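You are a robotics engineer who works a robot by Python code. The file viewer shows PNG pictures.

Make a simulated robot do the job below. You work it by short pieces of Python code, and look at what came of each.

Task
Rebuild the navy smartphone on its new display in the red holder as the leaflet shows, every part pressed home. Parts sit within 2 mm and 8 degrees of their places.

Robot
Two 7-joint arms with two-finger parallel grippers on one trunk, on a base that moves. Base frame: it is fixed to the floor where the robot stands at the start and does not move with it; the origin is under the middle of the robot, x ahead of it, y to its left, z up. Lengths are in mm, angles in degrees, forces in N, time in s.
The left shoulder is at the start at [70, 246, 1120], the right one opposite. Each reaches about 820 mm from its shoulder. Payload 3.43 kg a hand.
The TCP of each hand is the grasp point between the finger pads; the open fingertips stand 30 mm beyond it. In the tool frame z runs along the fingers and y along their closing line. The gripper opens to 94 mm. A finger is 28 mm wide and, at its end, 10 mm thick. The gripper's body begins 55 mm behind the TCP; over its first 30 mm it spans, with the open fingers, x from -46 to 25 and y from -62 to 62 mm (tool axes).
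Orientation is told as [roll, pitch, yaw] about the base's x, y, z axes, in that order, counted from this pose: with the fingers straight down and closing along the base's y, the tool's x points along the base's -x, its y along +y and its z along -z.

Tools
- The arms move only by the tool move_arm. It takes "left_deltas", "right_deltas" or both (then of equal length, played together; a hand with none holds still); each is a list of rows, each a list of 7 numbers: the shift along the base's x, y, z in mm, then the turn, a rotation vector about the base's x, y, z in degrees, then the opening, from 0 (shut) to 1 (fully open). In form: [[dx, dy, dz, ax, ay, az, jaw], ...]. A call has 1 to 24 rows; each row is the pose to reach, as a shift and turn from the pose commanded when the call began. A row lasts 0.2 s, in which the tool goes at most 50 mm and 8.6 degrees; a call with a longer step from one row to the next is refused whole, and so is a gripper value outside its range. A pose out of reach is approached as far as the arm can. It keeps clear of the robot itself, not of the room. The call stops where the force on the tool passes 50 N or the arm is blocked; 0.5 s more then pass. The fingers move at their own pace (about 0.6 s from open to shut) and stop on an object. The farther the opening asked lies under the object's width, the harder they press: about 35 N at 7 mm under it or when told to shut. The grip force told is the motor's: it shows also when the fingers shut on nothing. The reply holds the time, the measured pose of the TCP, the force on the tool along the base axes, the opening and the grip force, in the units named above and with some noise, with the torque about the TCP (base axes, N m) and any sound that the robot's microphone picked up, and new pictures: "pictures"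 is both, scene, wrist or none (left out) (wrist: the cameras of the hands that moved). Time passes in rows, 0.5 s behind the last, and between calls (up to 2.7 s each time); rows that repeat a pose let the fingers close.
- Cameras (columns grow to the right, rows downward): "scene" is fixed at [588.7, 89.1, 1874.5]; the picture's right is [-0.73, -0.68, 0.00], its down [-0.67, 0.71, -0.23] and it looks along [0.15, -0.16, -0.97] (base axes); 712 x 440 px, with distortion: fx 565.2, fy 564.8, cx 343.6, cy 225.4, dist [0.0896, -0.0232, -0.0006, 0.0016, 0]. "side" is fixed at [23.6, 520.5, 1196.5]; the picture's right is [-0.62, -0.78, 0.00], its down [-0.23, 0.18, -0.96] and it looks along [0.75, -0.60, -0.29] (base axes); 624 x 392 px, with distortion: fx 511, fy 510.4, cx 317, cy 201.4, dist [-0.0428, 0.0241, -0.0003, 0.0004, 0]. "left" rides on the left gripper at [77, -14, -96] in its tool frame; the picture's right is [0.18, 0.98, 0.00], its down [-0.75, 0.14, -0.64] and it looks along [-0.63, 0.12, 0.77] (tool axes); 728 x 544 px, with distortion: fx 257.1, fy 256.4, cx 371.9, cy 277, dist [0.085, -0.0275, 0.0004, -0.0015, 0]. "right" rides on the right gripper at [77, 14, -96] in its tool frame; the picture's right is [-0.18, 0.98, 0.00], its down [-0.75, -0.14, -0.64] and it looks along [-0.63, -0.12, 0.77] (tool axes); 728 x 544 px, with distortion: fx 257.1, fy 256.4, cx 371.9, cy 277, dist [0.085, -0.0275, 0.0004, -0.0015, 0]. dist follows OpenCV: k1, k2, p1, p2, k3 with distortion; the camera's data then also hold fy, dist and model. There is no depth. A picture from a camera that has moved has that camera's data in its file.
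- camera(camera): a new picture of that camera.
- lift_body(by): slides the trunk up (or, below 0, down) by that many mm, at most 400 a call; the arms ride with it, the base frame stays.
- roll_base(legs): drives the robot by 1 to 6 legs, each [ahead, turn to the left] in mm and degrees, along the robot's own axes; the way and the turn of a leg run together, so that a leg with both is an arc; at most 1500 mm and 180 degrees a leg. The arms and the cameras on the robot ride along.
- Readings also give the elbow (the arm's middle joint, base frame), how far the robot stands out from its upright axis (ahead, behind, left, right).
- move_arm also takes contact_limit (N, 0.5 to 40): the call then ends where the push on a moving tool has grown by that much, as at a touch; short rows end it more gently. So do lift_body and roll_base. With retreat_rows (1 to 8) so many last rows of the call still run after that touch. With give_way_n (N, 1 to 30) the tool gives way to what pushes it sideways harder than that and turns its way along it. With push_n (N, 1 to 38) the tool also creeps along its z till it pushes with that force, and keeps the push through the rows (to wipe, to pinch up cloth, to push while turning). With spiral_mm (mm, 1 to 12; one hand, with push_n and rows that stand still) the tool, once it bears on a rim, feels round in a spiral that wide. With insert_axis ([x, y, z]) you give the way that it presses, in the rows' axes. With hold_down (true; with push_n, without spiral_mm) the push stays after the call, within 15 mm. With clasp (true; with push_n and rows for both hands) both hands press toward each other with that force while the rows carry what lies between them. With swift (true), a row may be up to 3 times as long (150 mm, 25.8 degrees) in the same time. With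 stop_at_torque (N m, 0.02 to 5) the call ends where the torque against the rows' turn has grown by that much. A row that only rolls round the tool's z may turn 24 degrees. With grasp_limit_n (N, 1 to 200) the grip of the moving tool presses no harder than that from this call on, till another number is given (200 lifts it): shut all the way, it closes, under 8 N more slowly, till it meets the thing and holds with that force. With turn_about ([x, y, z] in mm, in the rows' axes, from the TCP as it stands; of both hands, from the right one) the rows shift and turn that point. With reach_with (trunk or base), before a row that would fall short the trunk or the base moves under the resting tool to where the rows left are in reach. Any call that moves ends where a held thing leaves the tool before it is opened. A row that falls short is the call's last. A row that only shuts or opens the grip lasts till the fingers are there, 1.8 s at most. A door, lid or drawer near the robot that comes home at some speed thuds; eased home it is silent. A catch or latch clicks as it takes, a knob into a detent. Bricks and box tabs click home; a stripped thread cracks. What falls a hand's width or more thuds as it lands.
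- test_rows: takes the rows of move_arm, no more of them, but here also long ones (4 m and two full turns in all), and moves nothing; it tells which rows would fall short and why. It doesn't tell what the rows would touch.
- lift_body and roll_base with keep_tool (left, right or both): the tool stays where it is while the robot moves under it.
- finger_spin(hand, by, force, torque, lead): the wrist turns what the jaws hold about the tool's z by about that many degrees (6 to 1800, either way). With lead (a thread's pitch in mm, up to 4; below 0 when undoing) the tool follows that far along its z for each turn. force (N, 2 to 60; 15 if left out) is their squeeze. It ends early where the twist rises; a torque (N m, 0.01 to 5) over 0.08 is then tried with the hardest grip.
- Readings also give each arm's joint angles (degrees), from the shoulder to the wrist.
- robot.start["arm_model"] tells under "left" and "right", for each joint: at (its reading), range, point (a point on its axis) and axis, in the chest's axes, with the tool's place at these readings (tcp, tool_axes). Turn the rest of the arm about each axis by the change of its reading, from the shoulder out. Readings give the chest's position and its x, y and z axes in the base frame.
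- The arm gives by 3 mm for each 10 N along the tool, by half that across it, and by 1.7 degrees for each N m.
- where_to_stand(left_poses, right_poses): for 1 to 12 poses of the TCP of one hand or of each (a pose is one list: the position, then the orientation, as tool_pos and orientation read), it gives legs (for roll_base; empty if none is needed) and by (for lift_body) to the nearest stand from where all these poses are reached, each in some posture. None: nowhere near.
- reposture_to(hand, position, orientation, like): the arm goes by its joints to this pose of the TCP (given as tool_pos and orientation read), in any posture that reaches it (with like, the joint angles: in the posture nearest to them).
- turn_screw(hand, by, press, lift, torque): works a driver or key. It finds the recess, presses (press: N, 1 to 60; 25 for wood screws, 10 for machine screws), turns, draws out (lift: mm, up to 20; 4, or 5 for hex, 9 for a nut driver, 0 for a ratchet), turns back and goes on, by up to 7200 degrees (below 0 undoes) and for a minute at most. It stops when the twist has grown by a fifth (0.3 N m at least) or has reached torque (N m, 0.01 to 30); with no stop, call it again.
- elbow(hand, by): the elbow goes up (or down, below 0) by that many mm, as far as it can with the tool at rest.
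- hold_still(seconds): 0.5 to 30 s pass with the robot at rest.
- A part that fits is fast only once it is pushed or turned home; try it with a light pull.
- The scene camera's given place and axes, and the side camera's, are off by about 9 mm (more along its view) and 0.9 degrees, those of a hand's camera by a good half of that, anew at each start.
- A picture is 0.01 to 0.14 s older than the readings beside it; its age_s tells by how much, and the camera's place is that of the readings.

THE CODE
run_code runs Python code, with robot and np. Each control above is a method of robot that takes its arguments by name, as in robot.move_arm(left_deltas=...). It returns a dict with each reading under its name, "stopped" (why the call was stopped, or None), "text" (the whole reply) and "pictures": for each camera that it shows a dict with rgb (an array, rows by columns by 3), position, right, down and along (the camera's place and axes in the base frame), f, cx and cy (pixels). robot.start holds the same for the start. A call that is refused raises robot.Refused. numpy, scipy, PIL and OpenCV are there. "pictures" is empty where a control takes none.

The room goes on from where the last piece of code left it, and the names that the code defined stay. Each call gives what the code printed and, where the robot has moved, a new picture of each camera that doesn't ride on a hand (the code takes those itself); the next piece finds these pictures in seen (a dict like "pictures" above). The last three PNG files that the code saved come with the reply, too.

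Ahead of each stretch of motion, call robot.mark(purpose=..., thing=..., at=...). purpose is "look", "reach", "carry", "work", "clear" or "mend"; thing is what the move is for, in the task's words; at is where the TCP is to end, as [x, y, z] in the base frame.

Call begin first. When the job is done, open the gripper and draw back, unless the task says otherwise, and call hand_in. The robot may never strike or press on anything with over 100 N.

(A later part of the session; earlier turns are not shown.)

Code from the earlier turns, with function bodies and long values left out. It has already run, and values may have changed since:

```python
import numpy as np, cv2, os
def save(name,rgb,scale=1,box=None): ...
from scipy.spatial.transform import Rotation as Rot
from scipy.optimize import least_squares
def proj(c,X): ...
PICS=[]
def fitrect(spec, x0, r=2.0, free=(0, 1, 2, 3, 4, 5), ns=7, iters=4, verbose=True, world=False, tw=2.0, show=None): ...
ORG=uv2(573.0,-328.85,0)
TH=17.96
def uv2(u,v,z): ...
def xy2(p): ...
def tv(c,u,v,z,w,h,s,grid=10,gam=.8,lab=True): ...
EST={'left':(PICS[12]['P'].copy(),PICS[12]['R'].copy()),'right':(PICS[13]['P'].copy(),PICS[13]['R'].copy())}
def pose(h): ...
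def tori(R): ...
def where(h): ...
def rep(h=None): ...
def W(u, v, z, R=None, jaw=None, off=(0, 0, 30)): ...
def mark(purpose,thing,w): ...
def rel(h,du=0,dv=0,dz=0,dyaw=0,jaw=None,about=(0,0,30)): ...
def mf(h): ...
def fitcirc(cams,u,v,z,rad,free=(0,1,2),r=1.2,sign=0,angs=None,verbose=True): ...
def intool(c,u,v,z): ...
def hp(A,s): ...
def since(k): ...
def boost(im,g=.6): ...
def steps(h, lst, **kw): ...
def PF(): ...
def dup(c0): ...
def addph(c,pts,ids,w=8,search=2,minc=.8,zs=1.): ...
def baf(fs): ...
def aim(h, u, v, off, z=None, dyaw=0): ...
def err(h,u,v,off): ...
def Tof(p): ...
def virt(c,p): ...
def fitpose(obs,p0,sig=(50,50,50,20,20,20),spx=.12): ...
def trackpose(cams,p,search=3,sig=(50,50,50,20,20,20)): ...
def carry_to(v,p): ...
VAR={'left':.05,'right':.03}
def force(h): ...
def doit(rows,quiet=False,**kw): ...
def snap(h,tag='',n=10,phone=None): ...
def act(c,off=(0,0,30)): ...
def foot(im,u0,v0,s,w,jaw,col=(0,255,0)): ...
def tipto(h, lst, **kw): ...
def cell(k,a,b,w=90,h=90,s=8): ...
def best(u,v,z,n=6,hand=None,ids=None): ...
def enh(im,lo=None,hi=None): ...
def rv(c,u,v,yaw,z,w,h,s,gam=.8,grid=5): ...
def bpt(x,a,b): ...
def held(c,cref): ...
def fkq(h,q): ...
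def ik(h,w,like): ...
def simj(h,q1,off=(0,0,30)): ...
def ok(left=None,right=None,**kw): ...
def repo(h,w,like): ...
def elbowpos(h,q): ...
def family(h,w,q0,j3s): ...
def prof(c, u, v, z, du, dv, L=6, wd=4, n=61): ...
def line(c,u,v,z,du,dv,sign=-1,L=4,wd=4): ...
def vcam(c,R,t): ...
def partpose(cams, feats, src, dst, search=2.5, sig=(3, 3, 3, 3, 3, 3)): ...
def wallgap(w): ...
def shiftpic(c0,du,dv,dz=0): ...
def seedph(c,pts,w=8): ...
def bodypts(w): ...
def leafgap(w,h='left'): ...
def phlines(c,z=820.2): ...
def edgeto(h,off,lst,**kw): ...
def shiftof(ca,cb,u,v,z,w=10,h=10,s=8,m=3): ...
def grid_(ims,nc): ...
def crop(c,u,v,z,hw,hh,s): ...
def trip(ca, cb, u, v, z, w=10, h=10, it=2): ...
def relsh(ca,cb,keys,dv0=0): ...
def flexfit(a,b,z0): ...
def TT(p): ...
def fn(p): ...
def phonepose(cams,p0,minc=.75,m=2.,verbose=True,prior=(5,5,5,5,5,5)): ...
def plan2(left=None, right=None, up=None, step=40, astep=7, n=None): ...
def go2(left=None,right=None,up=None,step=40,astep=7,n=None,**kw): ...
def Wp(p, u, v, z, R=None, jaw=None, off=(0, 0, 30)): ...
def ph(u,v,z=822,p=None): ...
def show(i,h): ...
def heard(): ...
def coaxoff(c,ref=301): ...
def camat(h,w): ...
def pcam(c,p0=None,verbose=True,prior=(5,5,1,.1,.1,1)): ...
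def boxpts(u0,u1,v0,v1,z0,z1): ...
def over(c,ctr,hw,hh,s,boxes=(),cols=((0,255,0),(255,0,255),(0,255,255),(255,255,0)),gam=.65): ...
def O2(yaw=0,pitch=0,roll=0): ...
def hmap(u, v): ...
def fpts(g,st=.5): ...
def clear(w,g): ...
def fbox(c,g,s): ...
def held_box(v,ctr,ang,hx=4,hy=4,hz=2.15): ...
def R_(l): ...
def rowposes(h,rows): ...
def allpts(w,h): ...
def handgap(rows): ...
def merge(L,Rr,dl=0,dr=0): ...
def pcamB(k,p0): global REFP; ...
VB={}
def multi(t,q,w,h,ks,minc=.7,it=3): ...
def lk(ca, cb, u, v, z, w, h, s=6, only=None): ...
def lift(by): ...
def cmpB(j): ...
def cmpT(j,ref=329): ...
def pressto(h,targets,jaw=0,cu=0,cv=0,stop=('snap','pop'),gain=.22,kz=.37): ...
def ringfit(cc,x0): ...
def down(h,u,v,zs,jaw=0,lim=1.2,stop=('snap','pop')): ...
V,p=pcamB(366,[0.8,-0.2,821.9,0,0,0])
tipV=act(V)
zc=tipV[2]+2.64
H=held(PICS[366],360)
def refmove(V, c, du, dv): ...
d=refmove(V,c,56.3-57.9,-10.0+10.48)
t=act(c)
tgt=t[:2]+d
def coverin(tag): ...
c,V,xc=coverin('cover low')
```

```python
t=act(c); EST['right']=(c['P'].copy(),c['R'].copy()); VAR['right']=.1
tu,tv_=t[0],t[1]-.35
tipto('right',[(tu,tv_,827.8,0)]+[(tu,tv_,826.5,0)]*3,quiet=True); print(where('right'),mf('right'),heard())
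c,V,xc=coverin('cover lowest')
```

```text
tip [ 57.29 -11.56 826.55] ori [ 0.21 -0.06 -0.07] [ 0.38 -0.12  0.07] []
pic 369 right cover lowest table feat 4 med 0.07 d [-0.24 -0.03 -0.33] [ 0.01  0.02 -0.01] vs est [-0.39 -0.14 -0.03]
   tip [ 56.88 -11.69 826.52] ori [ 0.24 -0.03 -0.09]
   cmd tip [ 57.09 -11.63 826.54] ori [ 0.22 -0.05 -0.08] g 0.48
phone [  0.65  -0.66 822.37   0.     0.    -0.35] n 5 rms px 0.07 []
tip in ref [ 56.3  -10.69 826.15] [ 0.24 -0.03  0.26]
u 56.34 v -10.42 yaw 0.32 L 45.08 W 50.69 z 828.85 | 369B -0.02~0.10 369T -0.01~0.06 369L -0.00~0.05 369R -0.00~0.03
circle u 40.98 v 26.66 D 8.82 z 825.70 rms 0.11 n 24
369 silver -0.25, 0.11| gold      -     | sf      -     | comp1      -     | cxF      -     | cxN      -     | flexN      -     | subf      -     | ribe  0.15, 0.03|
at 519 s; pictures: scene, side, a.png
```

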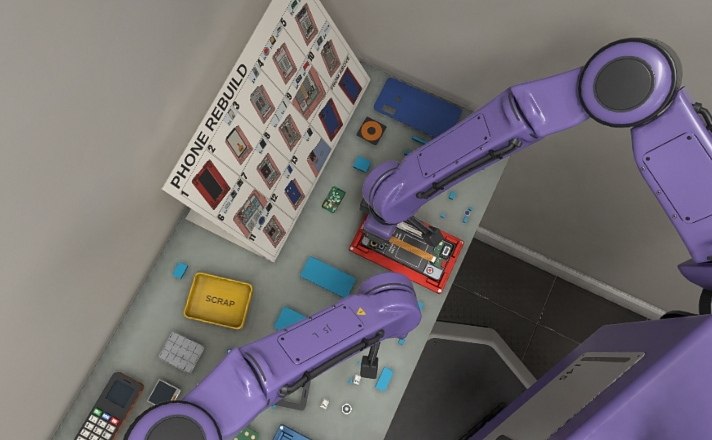

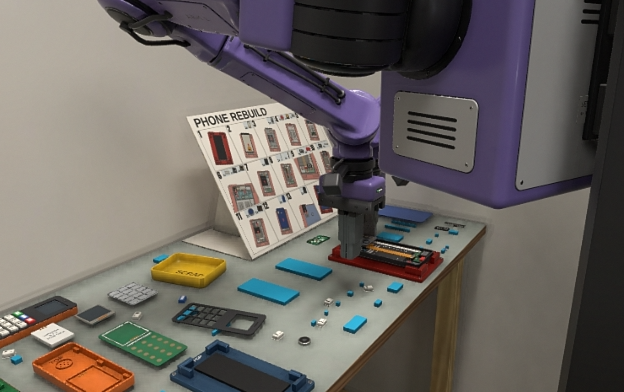

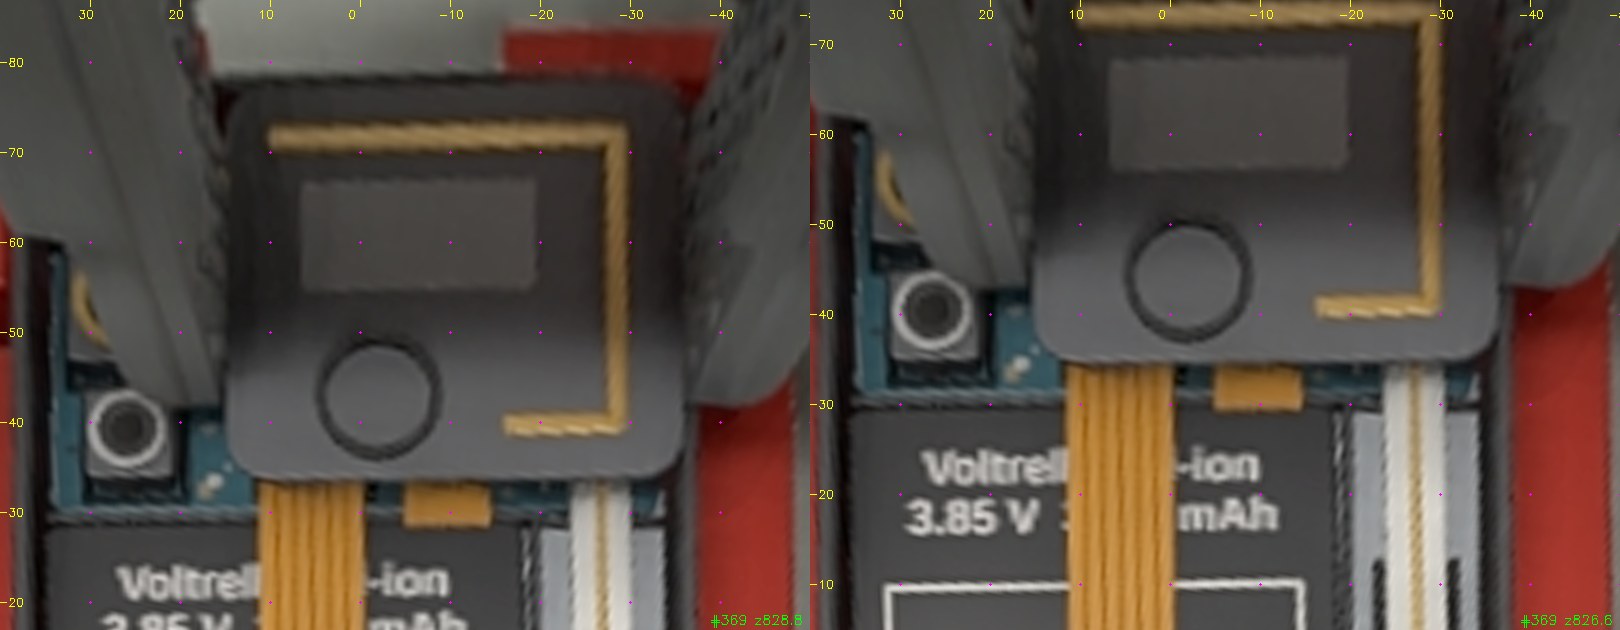

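```python
steps('right',[(.5,.4,-.45,0)]*3,quiet=True); print(where('right'),mf('right'),heard())
c,V,xc=coverin('cover lowest 2')
```

```text
tip [ 57.56 -11.21 826.14] ori [ 0.22 -0.06 -0.07] [ 0.06 -0.04 -0.21] []
pic 370 right cover lowest 2 table feat 4 med 0.07 d [-0.3  -0.22 -0.29] [ 0.01  0.02 -0.02] vs est [-0.89  0.37  0.27]
   tip [ 56.67 -10.82 826.41] ori [ 0.24 -0.05 -0.06]
   cmd tip [ 57.26 -11.08 826.23] ori [ 0.22 -0.06 -0.07] g 0.33
phone [  0.35  -0.62 822.37   0.     0.    -0.33] n 5 rms px 0.09 []
tip in ref [ 56.38  -9.88 826.04] [ 0.24 -0.05  0.27]
u 56.44 v -9.62 yaw 0.37 L 45.10 W 50.69 z 828.74 | 370B -0.02~0.13 370T 0.01~0.05 370L 0.01~0.07 370R 0.03~0.05
circle u 40.97 v 26.67 D 8.81 z 825.70 rms 0.17 n 24
370 silver -0.23, 0.10| gold      -     | sf      -     | comp1      -     | cxF      -     | cxN      -     | flexN      -     | subf      -     | ribe  0.19, 0.07|
at 519 s; pictures: scene, side, a.png
```

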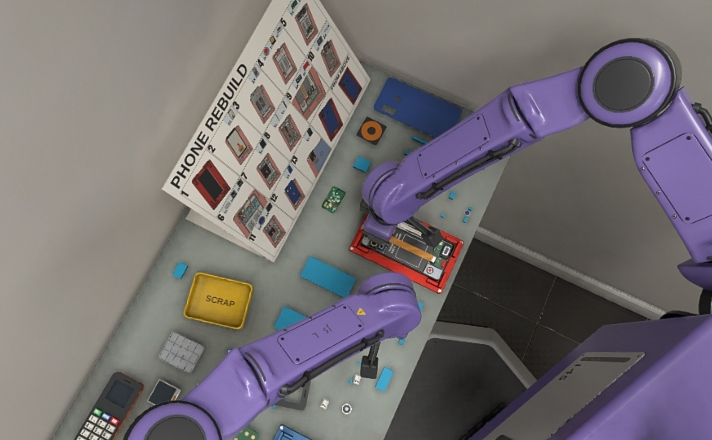

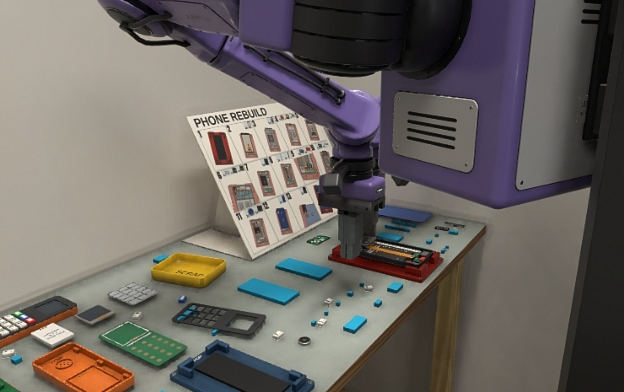

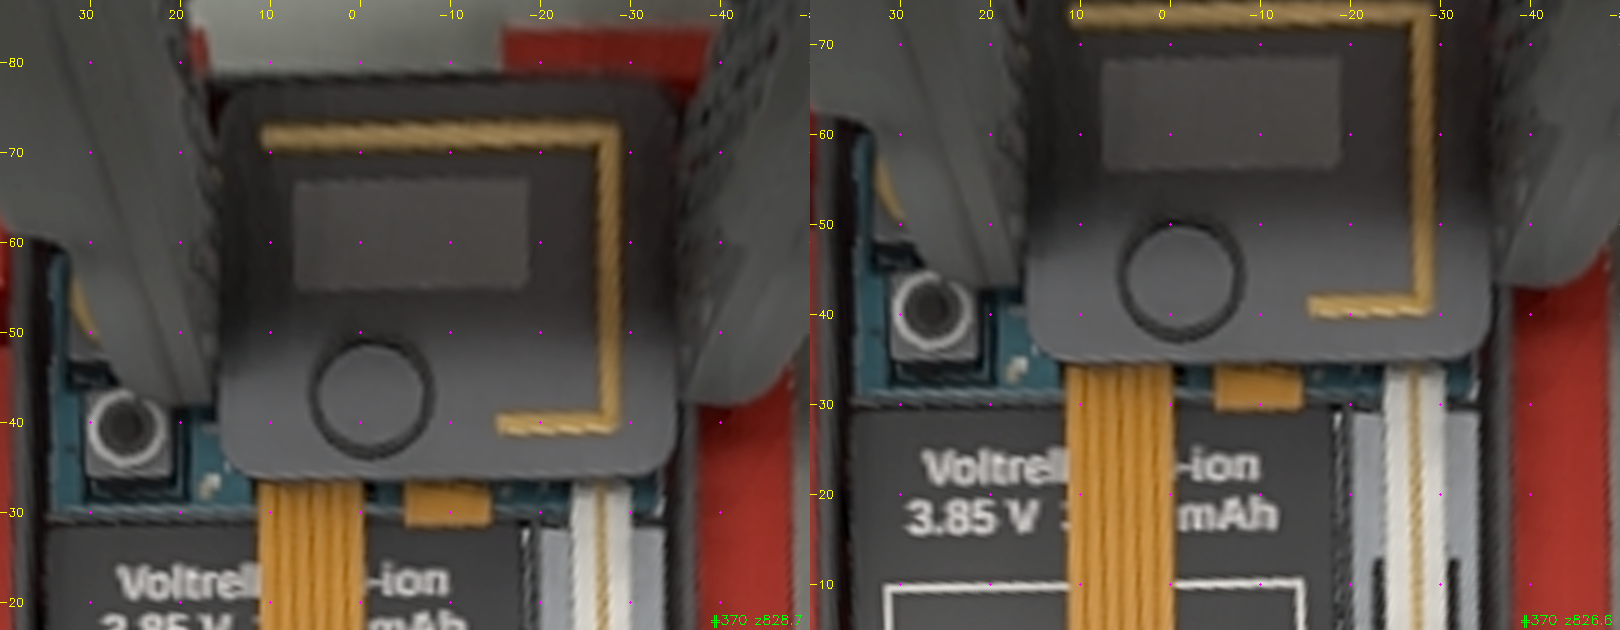

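```python
steps('right',[(.45,-.2,-.25,0)]*2,quiet=True); print(where('right'),mf('right'),heard())
c,V,xc=coverin('cover lowest 3')
```

```text
tip [ 57.72 -11.28 826.  ] ori [ 0.22 -0.06 -0.07] None []
pic 371 right cover lowest 3 table feat 4 med 0.06 d [-0.12  0.12 -0.36] [ 0.01  0.02 -0.  ] vs est [0.14 0.51 0.15]
   tip [ 57.86 -10.77 826.15] ori [ 0.22 -0.06 -0.07]
   cmd tip [ 57.76 -11.15 826.04] ori [ 0.22 -0.06 -0.07] g 0.26
phone [  0.59  -0.85 822.21   0.     0.    -0.33] n 5 rms px 0.07 []
tip in ref [ 57.33  -9.59 825.94] [ 0.22 -0.06  0.25]
u 56.99 v -9.34 yaw 0.39 L 44.28 W 50.75 z 828.64 | 371B -0.02~0.16 371T -0.00~0.08 371L 0.00~0.09 371R -0.00~0.05
circle u 40.99 v 26.63 D 8.84 z 825.70 rms 0.08 n 24
371 silver -0.23, 0.09| gold      -     | sf      -     | comp1      -     | cxF      -     | cxN      -     | flexN      -     | subf      -     | ribe  0.23, 0.06|
at 520 s; pictures: scene, side, a.png
```

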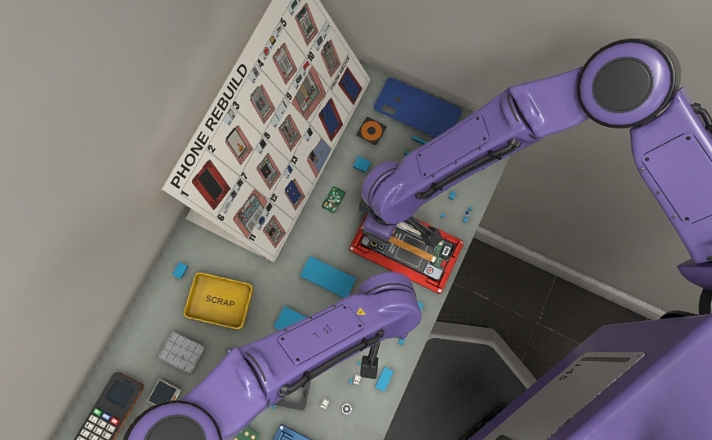

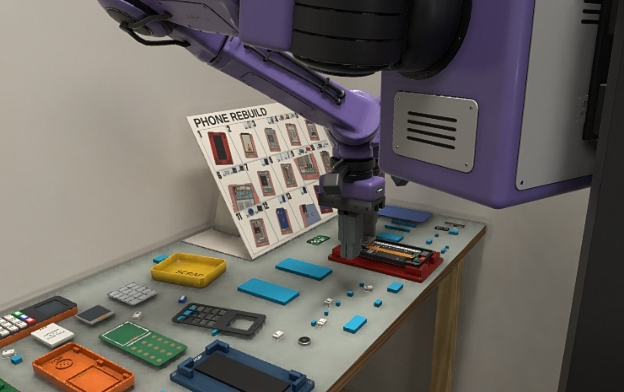

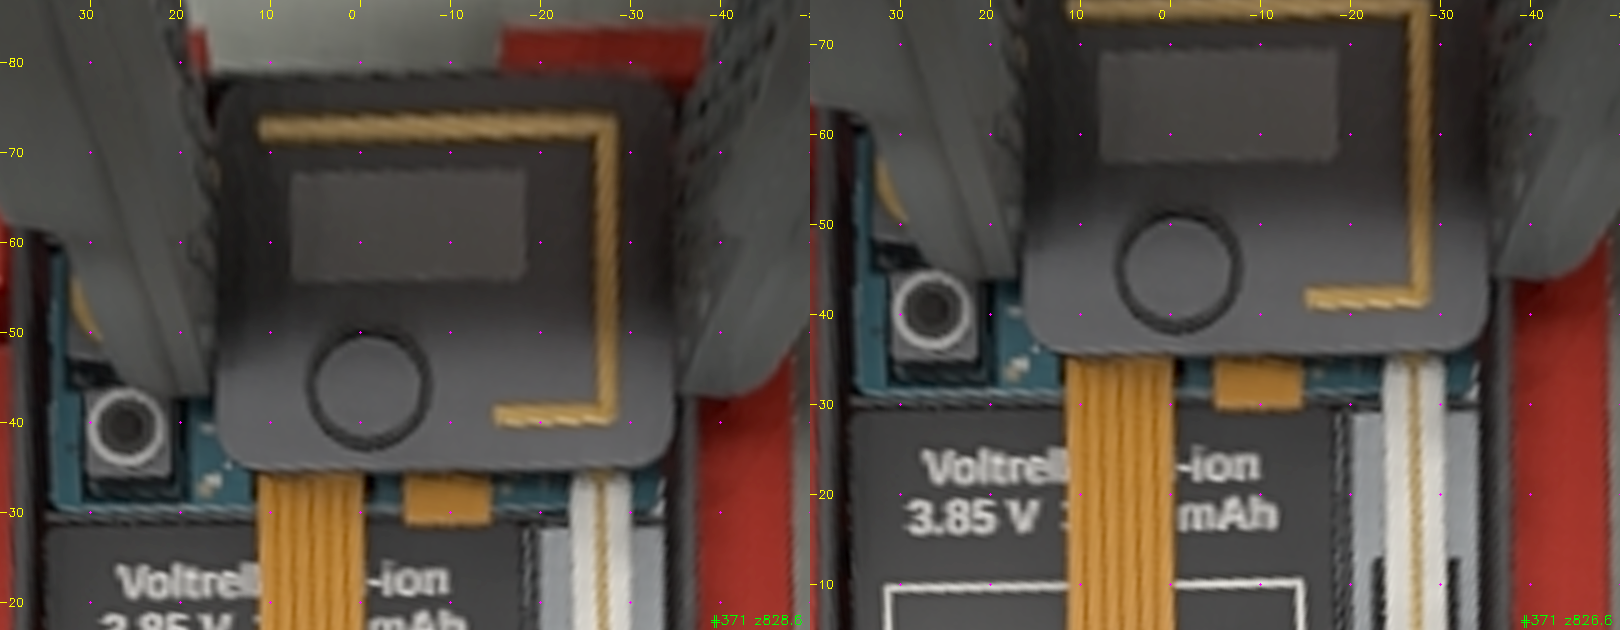

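```python
mark('clear','grey cover',rel('right',0,0,0))
steps('right',[(-.35,-.5,0,0),(-.35,-.5,0,54.5),(-.35,-.5,0,54.5),(-.35,-.5,0,54.5)],quiet=True); rep('right'); print(mf('right'),heard())
c=snap('right','cover let go'); V,p=pcamB(c['id'],[0.71,-0.73,822.18,0,0,-.38]); VB[c['id']]=V; print(act(V)); cmpT(c['id'])
save('a.png',np.hstack([tv(V,52,-5,826.5,90,70,9),tv(V,52,-5,825.2,90,70,9)]))
```

```text
right tip [ 57.41 -11.66 826.05] ori [ 0.21 -0.06 -0.06] | read tip [ 57.26 -11.88 826.38] F [-0.8  0.2 -1. ] T [-0.03 -0.02 -0.03] open 54.2 grip 0.0 q [103, 13, 44, 96, -64, -55, 62] elb [-134, -176, 1267]
  t 520.8 stopped: None chest z 1227.1 ["right joints allow a turn about the tool's z of: [160.0, -240.0]"]
[-0.17 -0.14  0.13] []
pic 372 right cover let go table feat 4 med 0.08 d [ 0.   -0.03 -0.07] [ 0.01  0.   -0.  ] vs est [-0.23 -0.07  0.01]
   tip [ 57.16 -11.75 826.07] ori [ 0.18 -0.03 -0.04]
   cmd tip [ 57.35 -11.68 826.06] ori [ 0.2  -0.05 -0.06] g 0.22
phone [  0.08  -0.63 822.26   0.     0.    -0.3 ] n 5 rms px 0.09 []
[ 57.13 -10.82 825.81]
372 silver -0.25, 0.10| gold      -     | sf      -     | comp1      -     | cxF      -     | cxN      -     | flexN      -     | subf      -     | ribe  0.18, 0.04|
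at 521 s; pictures: scene, side, a.png
```

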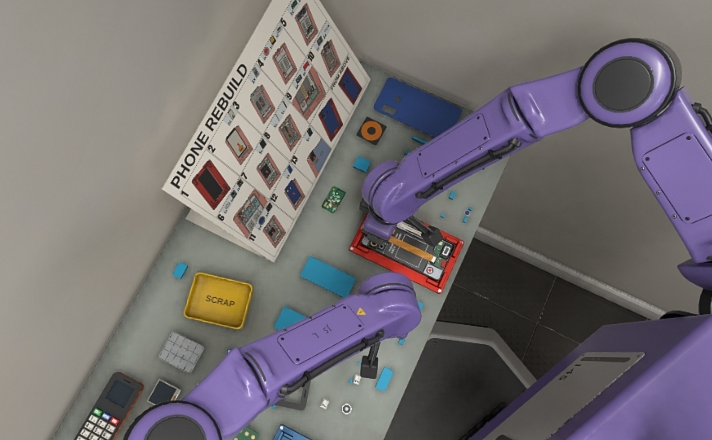

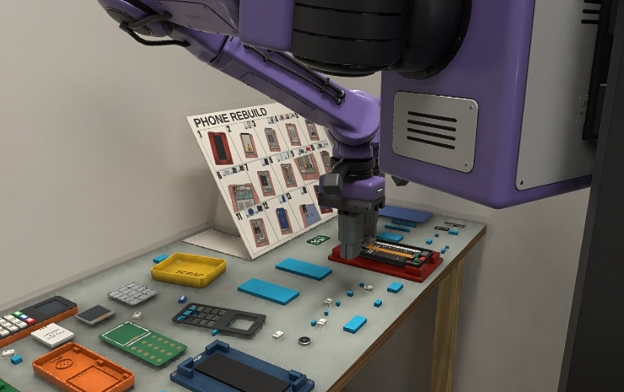

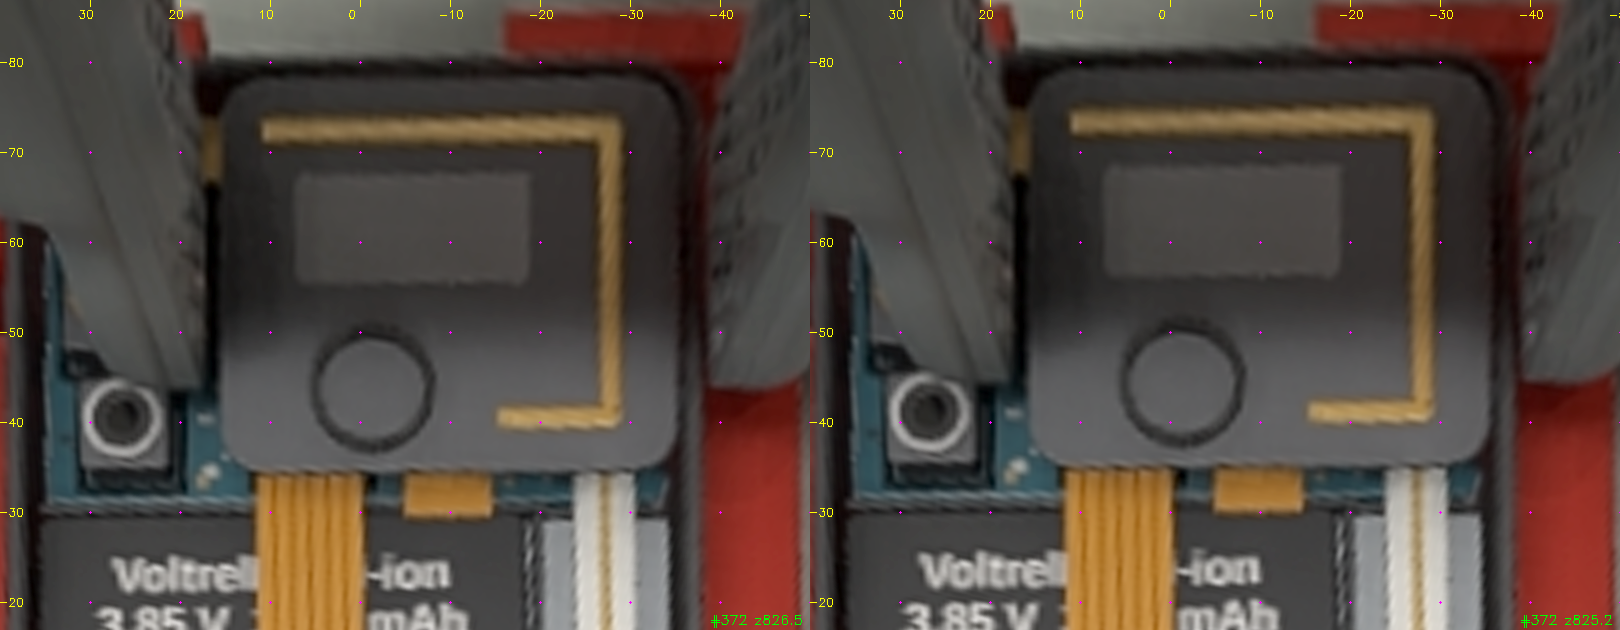

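```python
V0=VB[371]; z0=act(V0)[2]+2.7
CVP=[(73,10,5,5),(73,-27,7,7),(41,-27,7,7),(41,-15.5,5,5),(44,-1.2,16,16),(67.5,7,7,7),(67.5,-18,7,7),(55.5,7,7,7),(55.5,-18,7,7),(36,13.5,7,7),(36,-32.5,6,6)]
def partpose(V0,z0,pts,ctr,cams,x0,m=2.2,minc=.7,verbose=True,free=None):
    # rigid pose (du,dv,z,roll about u,pitch about v,yaw) of a flat part; its look is taken from V0, where it lies level at z0 with middle ctr
    x=np.array(x0,float); C0=uv2(ctr[0],ctr[1],z0); Z=Rot.from_euler('z',TH,degrees=True).as_matrix()
    def T(x): R=Z@Rot.from_euler('xyz',x[3:],degrees=True).as_matrix()@Z.T; return R,uv2(*x[:3])-R@C0
    for it in range(4):
        R,t=T(x); ob=[]
        for c in cams:
            v=vcam(c,R,t)
            for u_,v_,w_,h_ in pts:
                px_=proj(v,uv2(u_,v_,z0))[0]
                if not(8<px_[0]<720 and 8<px_[1]<400): continue
                s=shiftof(V0,v,u_,v_,z0,w_,h_,m=m if it<2 else 1)
                if s[2]>minc and max(abs(s[0]),abs(s[1]))<(m if it<2 else 1)-.05: ob.append((c,uv2(u_,v_,z0),proj(v,uv2(u_+s[0],v_+s[1],z0))[0]))
        def f(y): R,t=T(y); return np.r_[np.concatenate([proj(c,R@X+t)[0]-mm for c,X,mm in ob])/.2,(y-x)/np.array([5,5,5,5,5,5])]
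        s=least_squares(f,x,loss='soft_l1'); x=s.x
    sd=np.sqrt(np.diag(np.linalg.inv(s.jac.T@s.jac)))
    if verbose: print('part',x.round(2),'sd',sd.round(2),'n',len(ob),'rms px %.2f'%(np.std(s.fun[:-6])*.2))
    return x
ctr0=(act(V0)[0]-.72,act(V0)[1]+.28); print(ctr0,z0)
xcv=partpose(V0,z0,CVP,ctr0,[V],[56.5,-9.9,826.5,0,0,0])
```

```text
(np.float64(56.60919323304147), np.float64(-9.310446807341638)) 828.6384231932079
part [ 56.14  -9.7  826.96   0.4    1.13  -0.1 ] sd [0.26 0.06 0.43 0.48 0.52 0.22] n 11 rms px 0.34
at 521 s; pictures: none, as the robot has not moved
```

```python
mark('work','grey cover',W(58.8,-21.3,824.3))
t=act(c)
tipto('right',[(t[0],t[1],829.5,54.5),(t[0],t[1],832,54.5),(58,-16,832.5,20),(58.8,-21.3,832,0),(58.8,-21.3,830,0),(58.8,-21.3,828.2,0),(58.8,-21.3,828.2,0),(58.8,-21.3,828.2,0)],quiet=True,grasp_limit_n=30); rep('right'); print(mf('right'),heard())
c=snap('right','cover pre-press'); V,p=pcamB(c['id'],[0.4,-0.73,822.18,0,0,-.33]); VB[c['id']]=V; print(act(V))
save('a.png',tv(V,52,-5,826.5,90,70,9))
```

```text
right tip [ 58.82 -21.27 828.22] ori [ 0.2  -0.05 -0.05] | read tip [ 59.42 -20.02 829.07] F [-0.6  0.2  0. ] T [ 0.02 -0.01 -0.02] open 0.1 grip 1.5 q [103, 14, 45, 96, -63, -56, 60] elb [-137, -181, 1269]
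  t 522.7 stopped: None chest z 1225.1 ["right joints allow a turn about the tool's z of: [160.0, -240.0]"]
[0.38 0.13 0.12] []
pic 373 FEW FEATURES 2
   tip [ 59.39 -20.1  829.01] ori [ 0.21 -0.07 -0.04]
   cmd tip [ 58.93 -21.04 828.38] ori [ 0.2  -0.06 -0.05] g 0.20
phone [  0.76   0.33 822.25   0.     0.    -0.21] n 4 rms px 0.07 []
[ 58.71 -20.22 828.76]
at 523 s; pictures: scene, side, a.png
```

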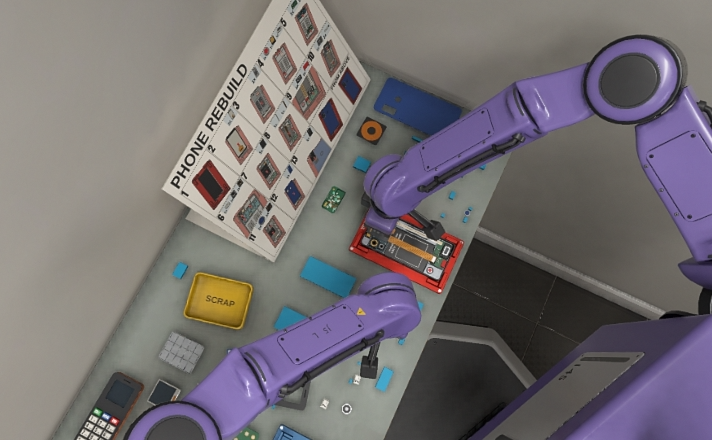

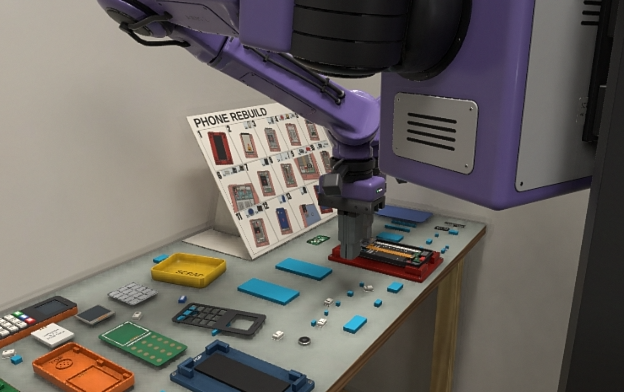

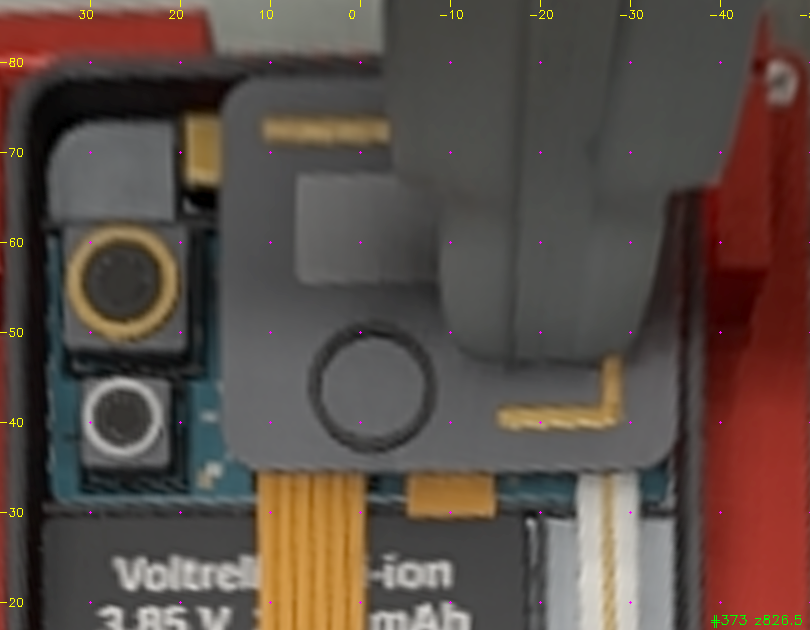

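```python
EST['right']=(EST['right'][0]+[0,0,.4],EST['right'][1])
t=xy2(pose('right')[0]+pose('right')[1]@[0,0,30])
down('right',t[0],t[1],[826.0,825.2,824.5])
if not heard(): hs=pressto('right',(2.5,3.5,4.5),0)
show(-1,'right')
c=snap('right','cover pressed'); V,p=pcamB(c['id'],[0.6,-0.3,822.18,0,0,-.3]); VB[c['id']]=V; print(act(V)); cmpT(c['id'])
save('a.png',tv(V,52,-5,825.3,90,70,9))
```

```text
826.0 tip [ 58.93 -20.99 825.99] ori [ 0.21 -0.06 -0.05] [0.34 0.14 0.39] []
825.2 tip [ 58.92 -21.01 825.18] ori [ 0.21 -0.06 -0.05] [ 0.73 -0.25  1.68] []
2.5 tip [ 59.05 -20.95 824.83] ori [ 0.21 -0.06 -0.05] [0.01 0.25 2.29] []
3.5 tip [ 59.02 -20.9  824.37] ori [ 0.21 -0.06 -0.05] [-0.    0.22  2.46] []
4.5 tip [ 59.   -20.83 823.56] ori [ 0.21 -0.06 -0.05] [0.77 0.08 3.97] ['heard: snap']
-1 526.8 tip [ 59.1 -19.  824.2] cnr [ 45.1 -29.  824.1] [ 0.2  -0.1  -0.06] F [ 1.3 -0.5  4.7] mean [0.77 0.08 3.97] T [-0.01  0.03 -0.01] 0.1 None ['heard: snap']
pic 374 FEW FEATURES 2
   tip [ 58.81 -18.9  823.55] ori [ 0.2  -0.05  0.  ]
   cmd tip [ 58.98 -20.73 823.47] ori [ 0.21 -0.06 -0.05] g 0.05
phone [  0.59   0.56 821.28   0.     0.    -0.16] n 4 rms px 0.08 []
[ 58.28 -19.29 824.27]
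374 silver -0.13, 0.09| gold -0.22, 0.26| sf      -     | comp1      -     | cxF      -     | cxN      -     | flexN      -     | subf      -     | ribe  0.16, 0.08|
at 527 s; pictures: scene, side, a.png
```

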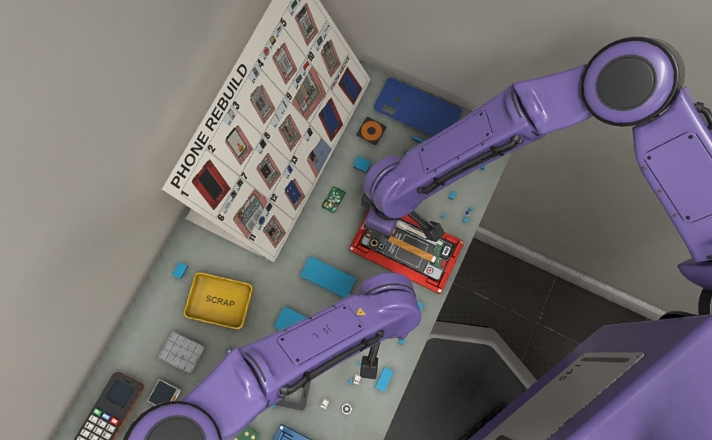

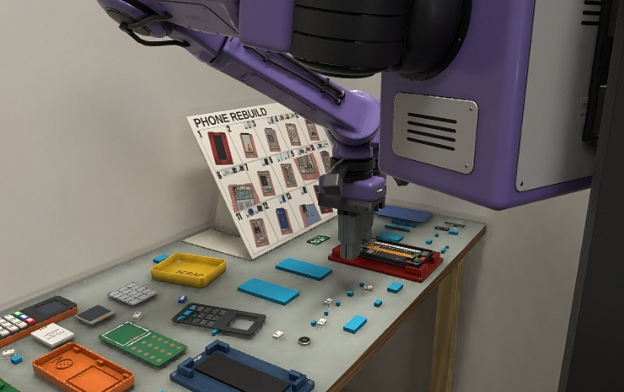

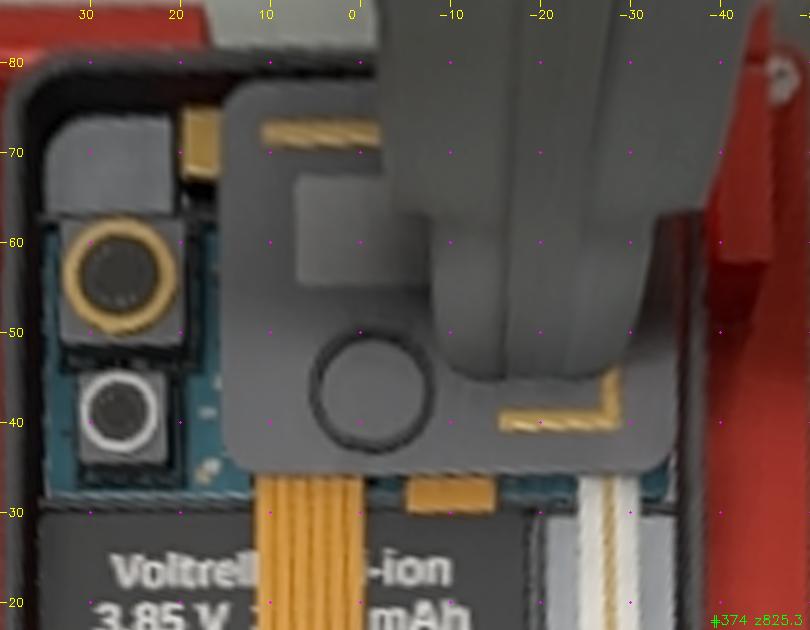

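```python
mark('clear','grey cover',rel('right',-6,-22,34))
r=steps('right',[(0,0,z,0) for z in (.4,.8,1.2,1.6,2.0,2.6,5,11,19)]+[(-2,-8,28,0),(-6,-22,34,0)],quiet=True); print(heard(),where('right'))
c=snap('right','cover after'); V,p=pcamB(c['id'],[0.6,-0.3,822.18,0,0,-.3]); VB[c['id']]=V; print(act(V)); cmpT(c['id'])
xcv=partpose(V0,z0,CVP,ctr0,[V,VB[374]],[56.1,-9.8,825.2,0,0,0])
save('a.png',tv(V,40,-5,825.2,90,95,9)); save('b.png',c['rgb'],2)
print(best(-49.5,-259.5,807,12))
```

```text
[] tip [ 52.98 -42.68 857.43] ori [ 0.22 -0.06 -0.05]
pic 375 right cover after table feat 4 med 0.16 d [-0.3  -0.35  0.21] [-0.02 -0.   -0.01] vs est [-0.4   0.38 -0.76]
   tip [ 52.6  -42.29 856.67] ori [ 0.25 -0.09 -0.06]
   cmd tip [ 52.87 -42.56 857.2 ] ori [ 0.23 -0.07 -0.05] g 0.30
phone [  0.28  -0.43 822.28  -0.     0.    -0.39] n 5 rms px 0.11 []
[ 52.6  -41.5  856.38]
375 silver -0.24, 0.11| gold -0.28, 0.33| sf      -     | comp1      -     | cxF      -     | cxN      -     | flexN      -     | subf      -     | ribe  0.05, 0.14|
part [ 55.42  -9.79 826.42   0.34   1.58   0.06] sd [0.21 0.06 0.39 0.51 0.43 0.18] n 16 rms px 0.20
[(132, 35, 'right', [283, 29], 'touch table'), (132, 36, 'right', [286, 29], 'motor gripped'), (149, 187, 'right', [192, 12], 'around coax'), (150, 188, 'right', [194, 15], 'coax gripped'), (152, 34, 'right', [298, 33], 'above motor'), (165, 185, 'right', [220, 27], 'over coax'), (208, 173, 'right', [10, 106], 'around battery'), (208, 174, 'right', [10, 106], 'battery gripped'), (220, 171, 'right', [43, 97], 'over battery'), (232, 349, 'right', [89, 251], 'seal pinched'), (237, 348, 'right', [93, 241], 'over seal 2'), (238, 139, 'right', [204, 116], 'side look')]
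at 530 s; pictures: scene, side, a.png, b.png
```

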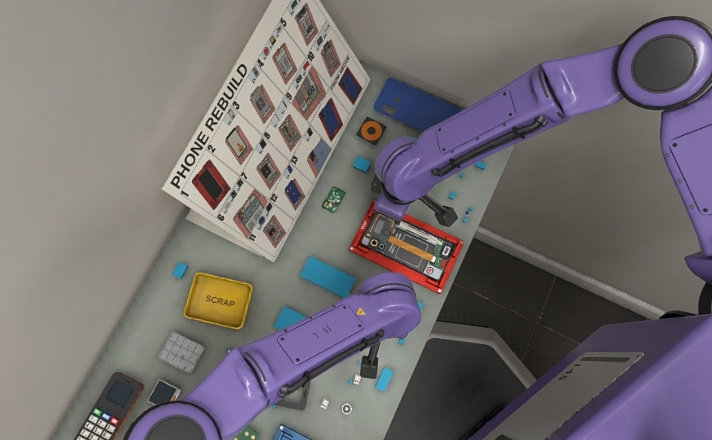

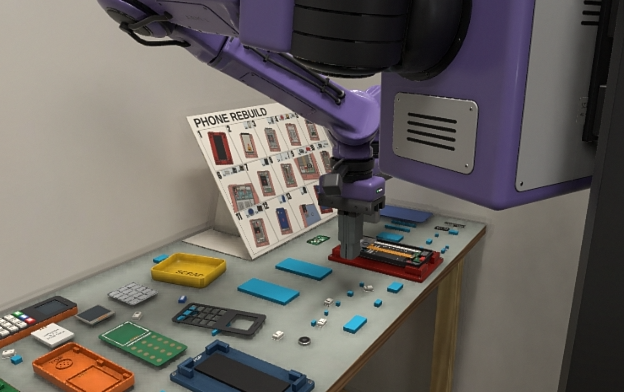

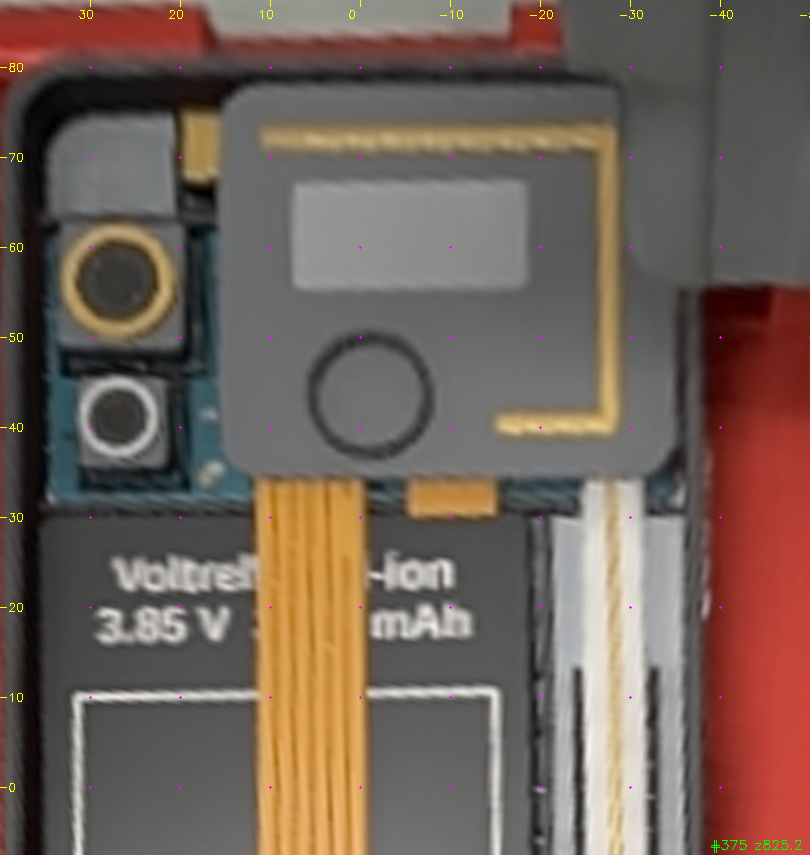

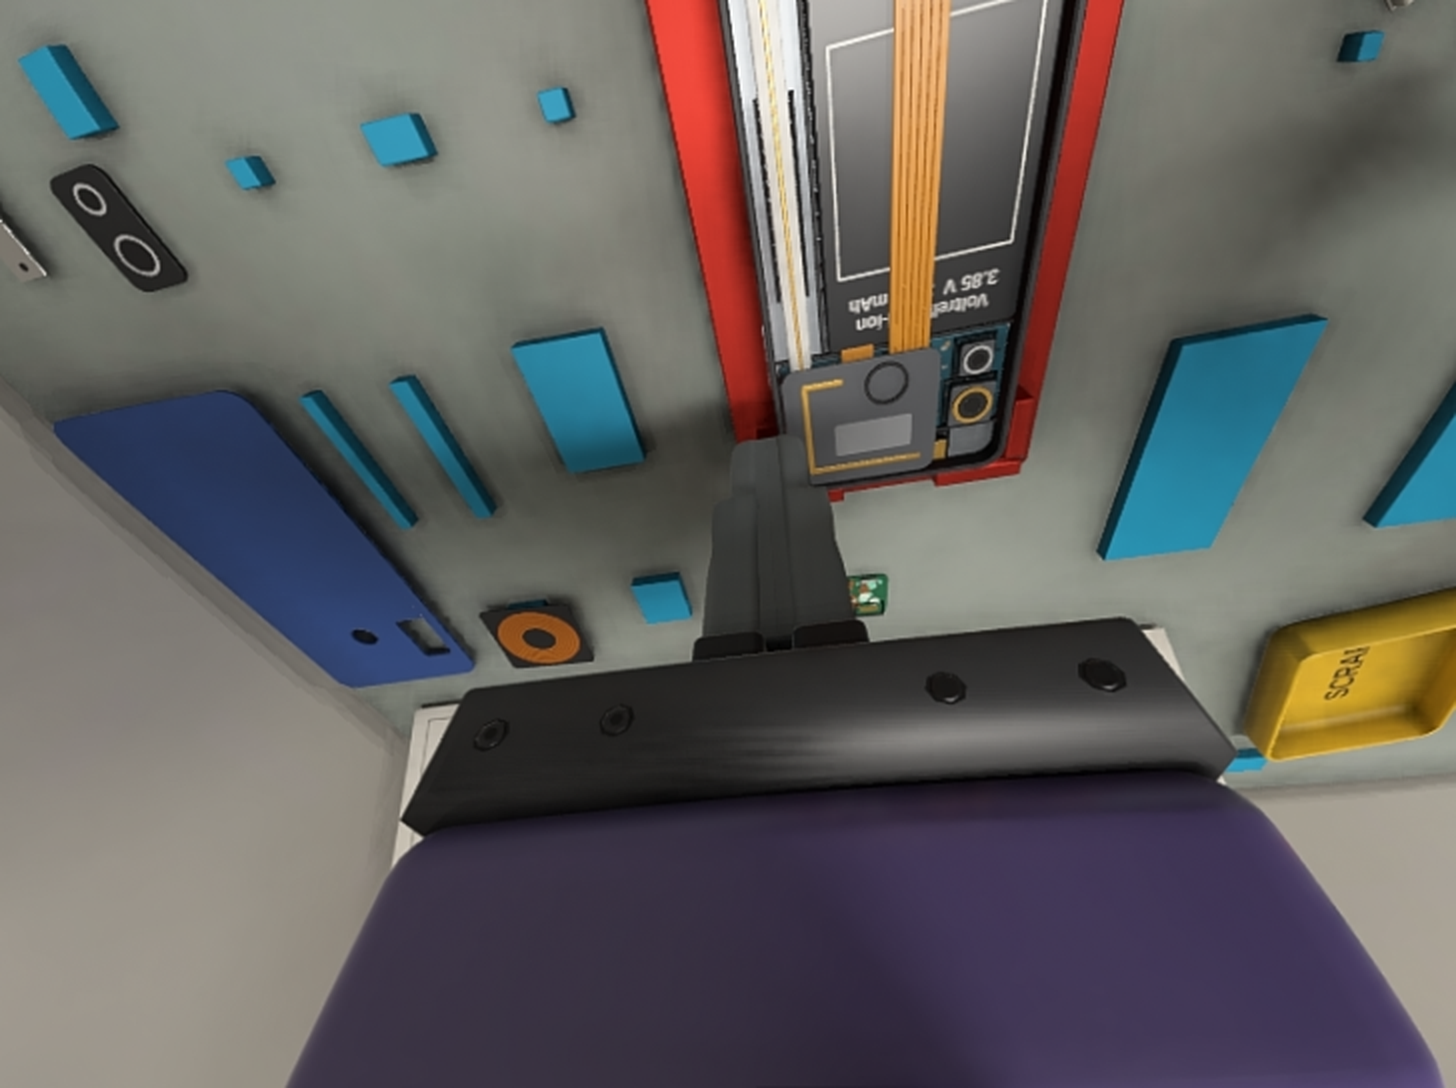

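```python
save('a.png',grid_([tv(k,-49.5,-259.5,807,36,70,9) for k in (35,34,187,185,171,349,139,348)],4))
save('b.png',np.hstack([cell(265,-160,115,36,36,24),cell(9,155,32,36,36,24)]))
save('c.png',grid_([tv(k,-58,-8,821.3,70,36,12) for k in (364,361,353,350)],2))
print([ (k,PICS[k]['tag']) for k in range(345,365)])
```

```text
[(345, 'front camera pushed'), (346, 'front camera pressed 6'), (347, 'top end from right 2'), (348, 'over seal 2'), (349, 'seal pinched'), (350, 'seal over USB'), (351, 'seal low'), (352, 'seal down'), (353, 'seal let go'), (354, 'speaker held'), (355, 'speaker over frame'), (356, 'over cover'), (357, 'speaker low'), (358, 'around cover'), (359, 'speaker dropped'), (360, 'cover pinched'), (361, 'speaker look'), (362, 'speaker pre-press'), (363, 'speaker press'), (364, 'speaker after')]
at 530 s; pictures: a.png, b.png, c.png
```

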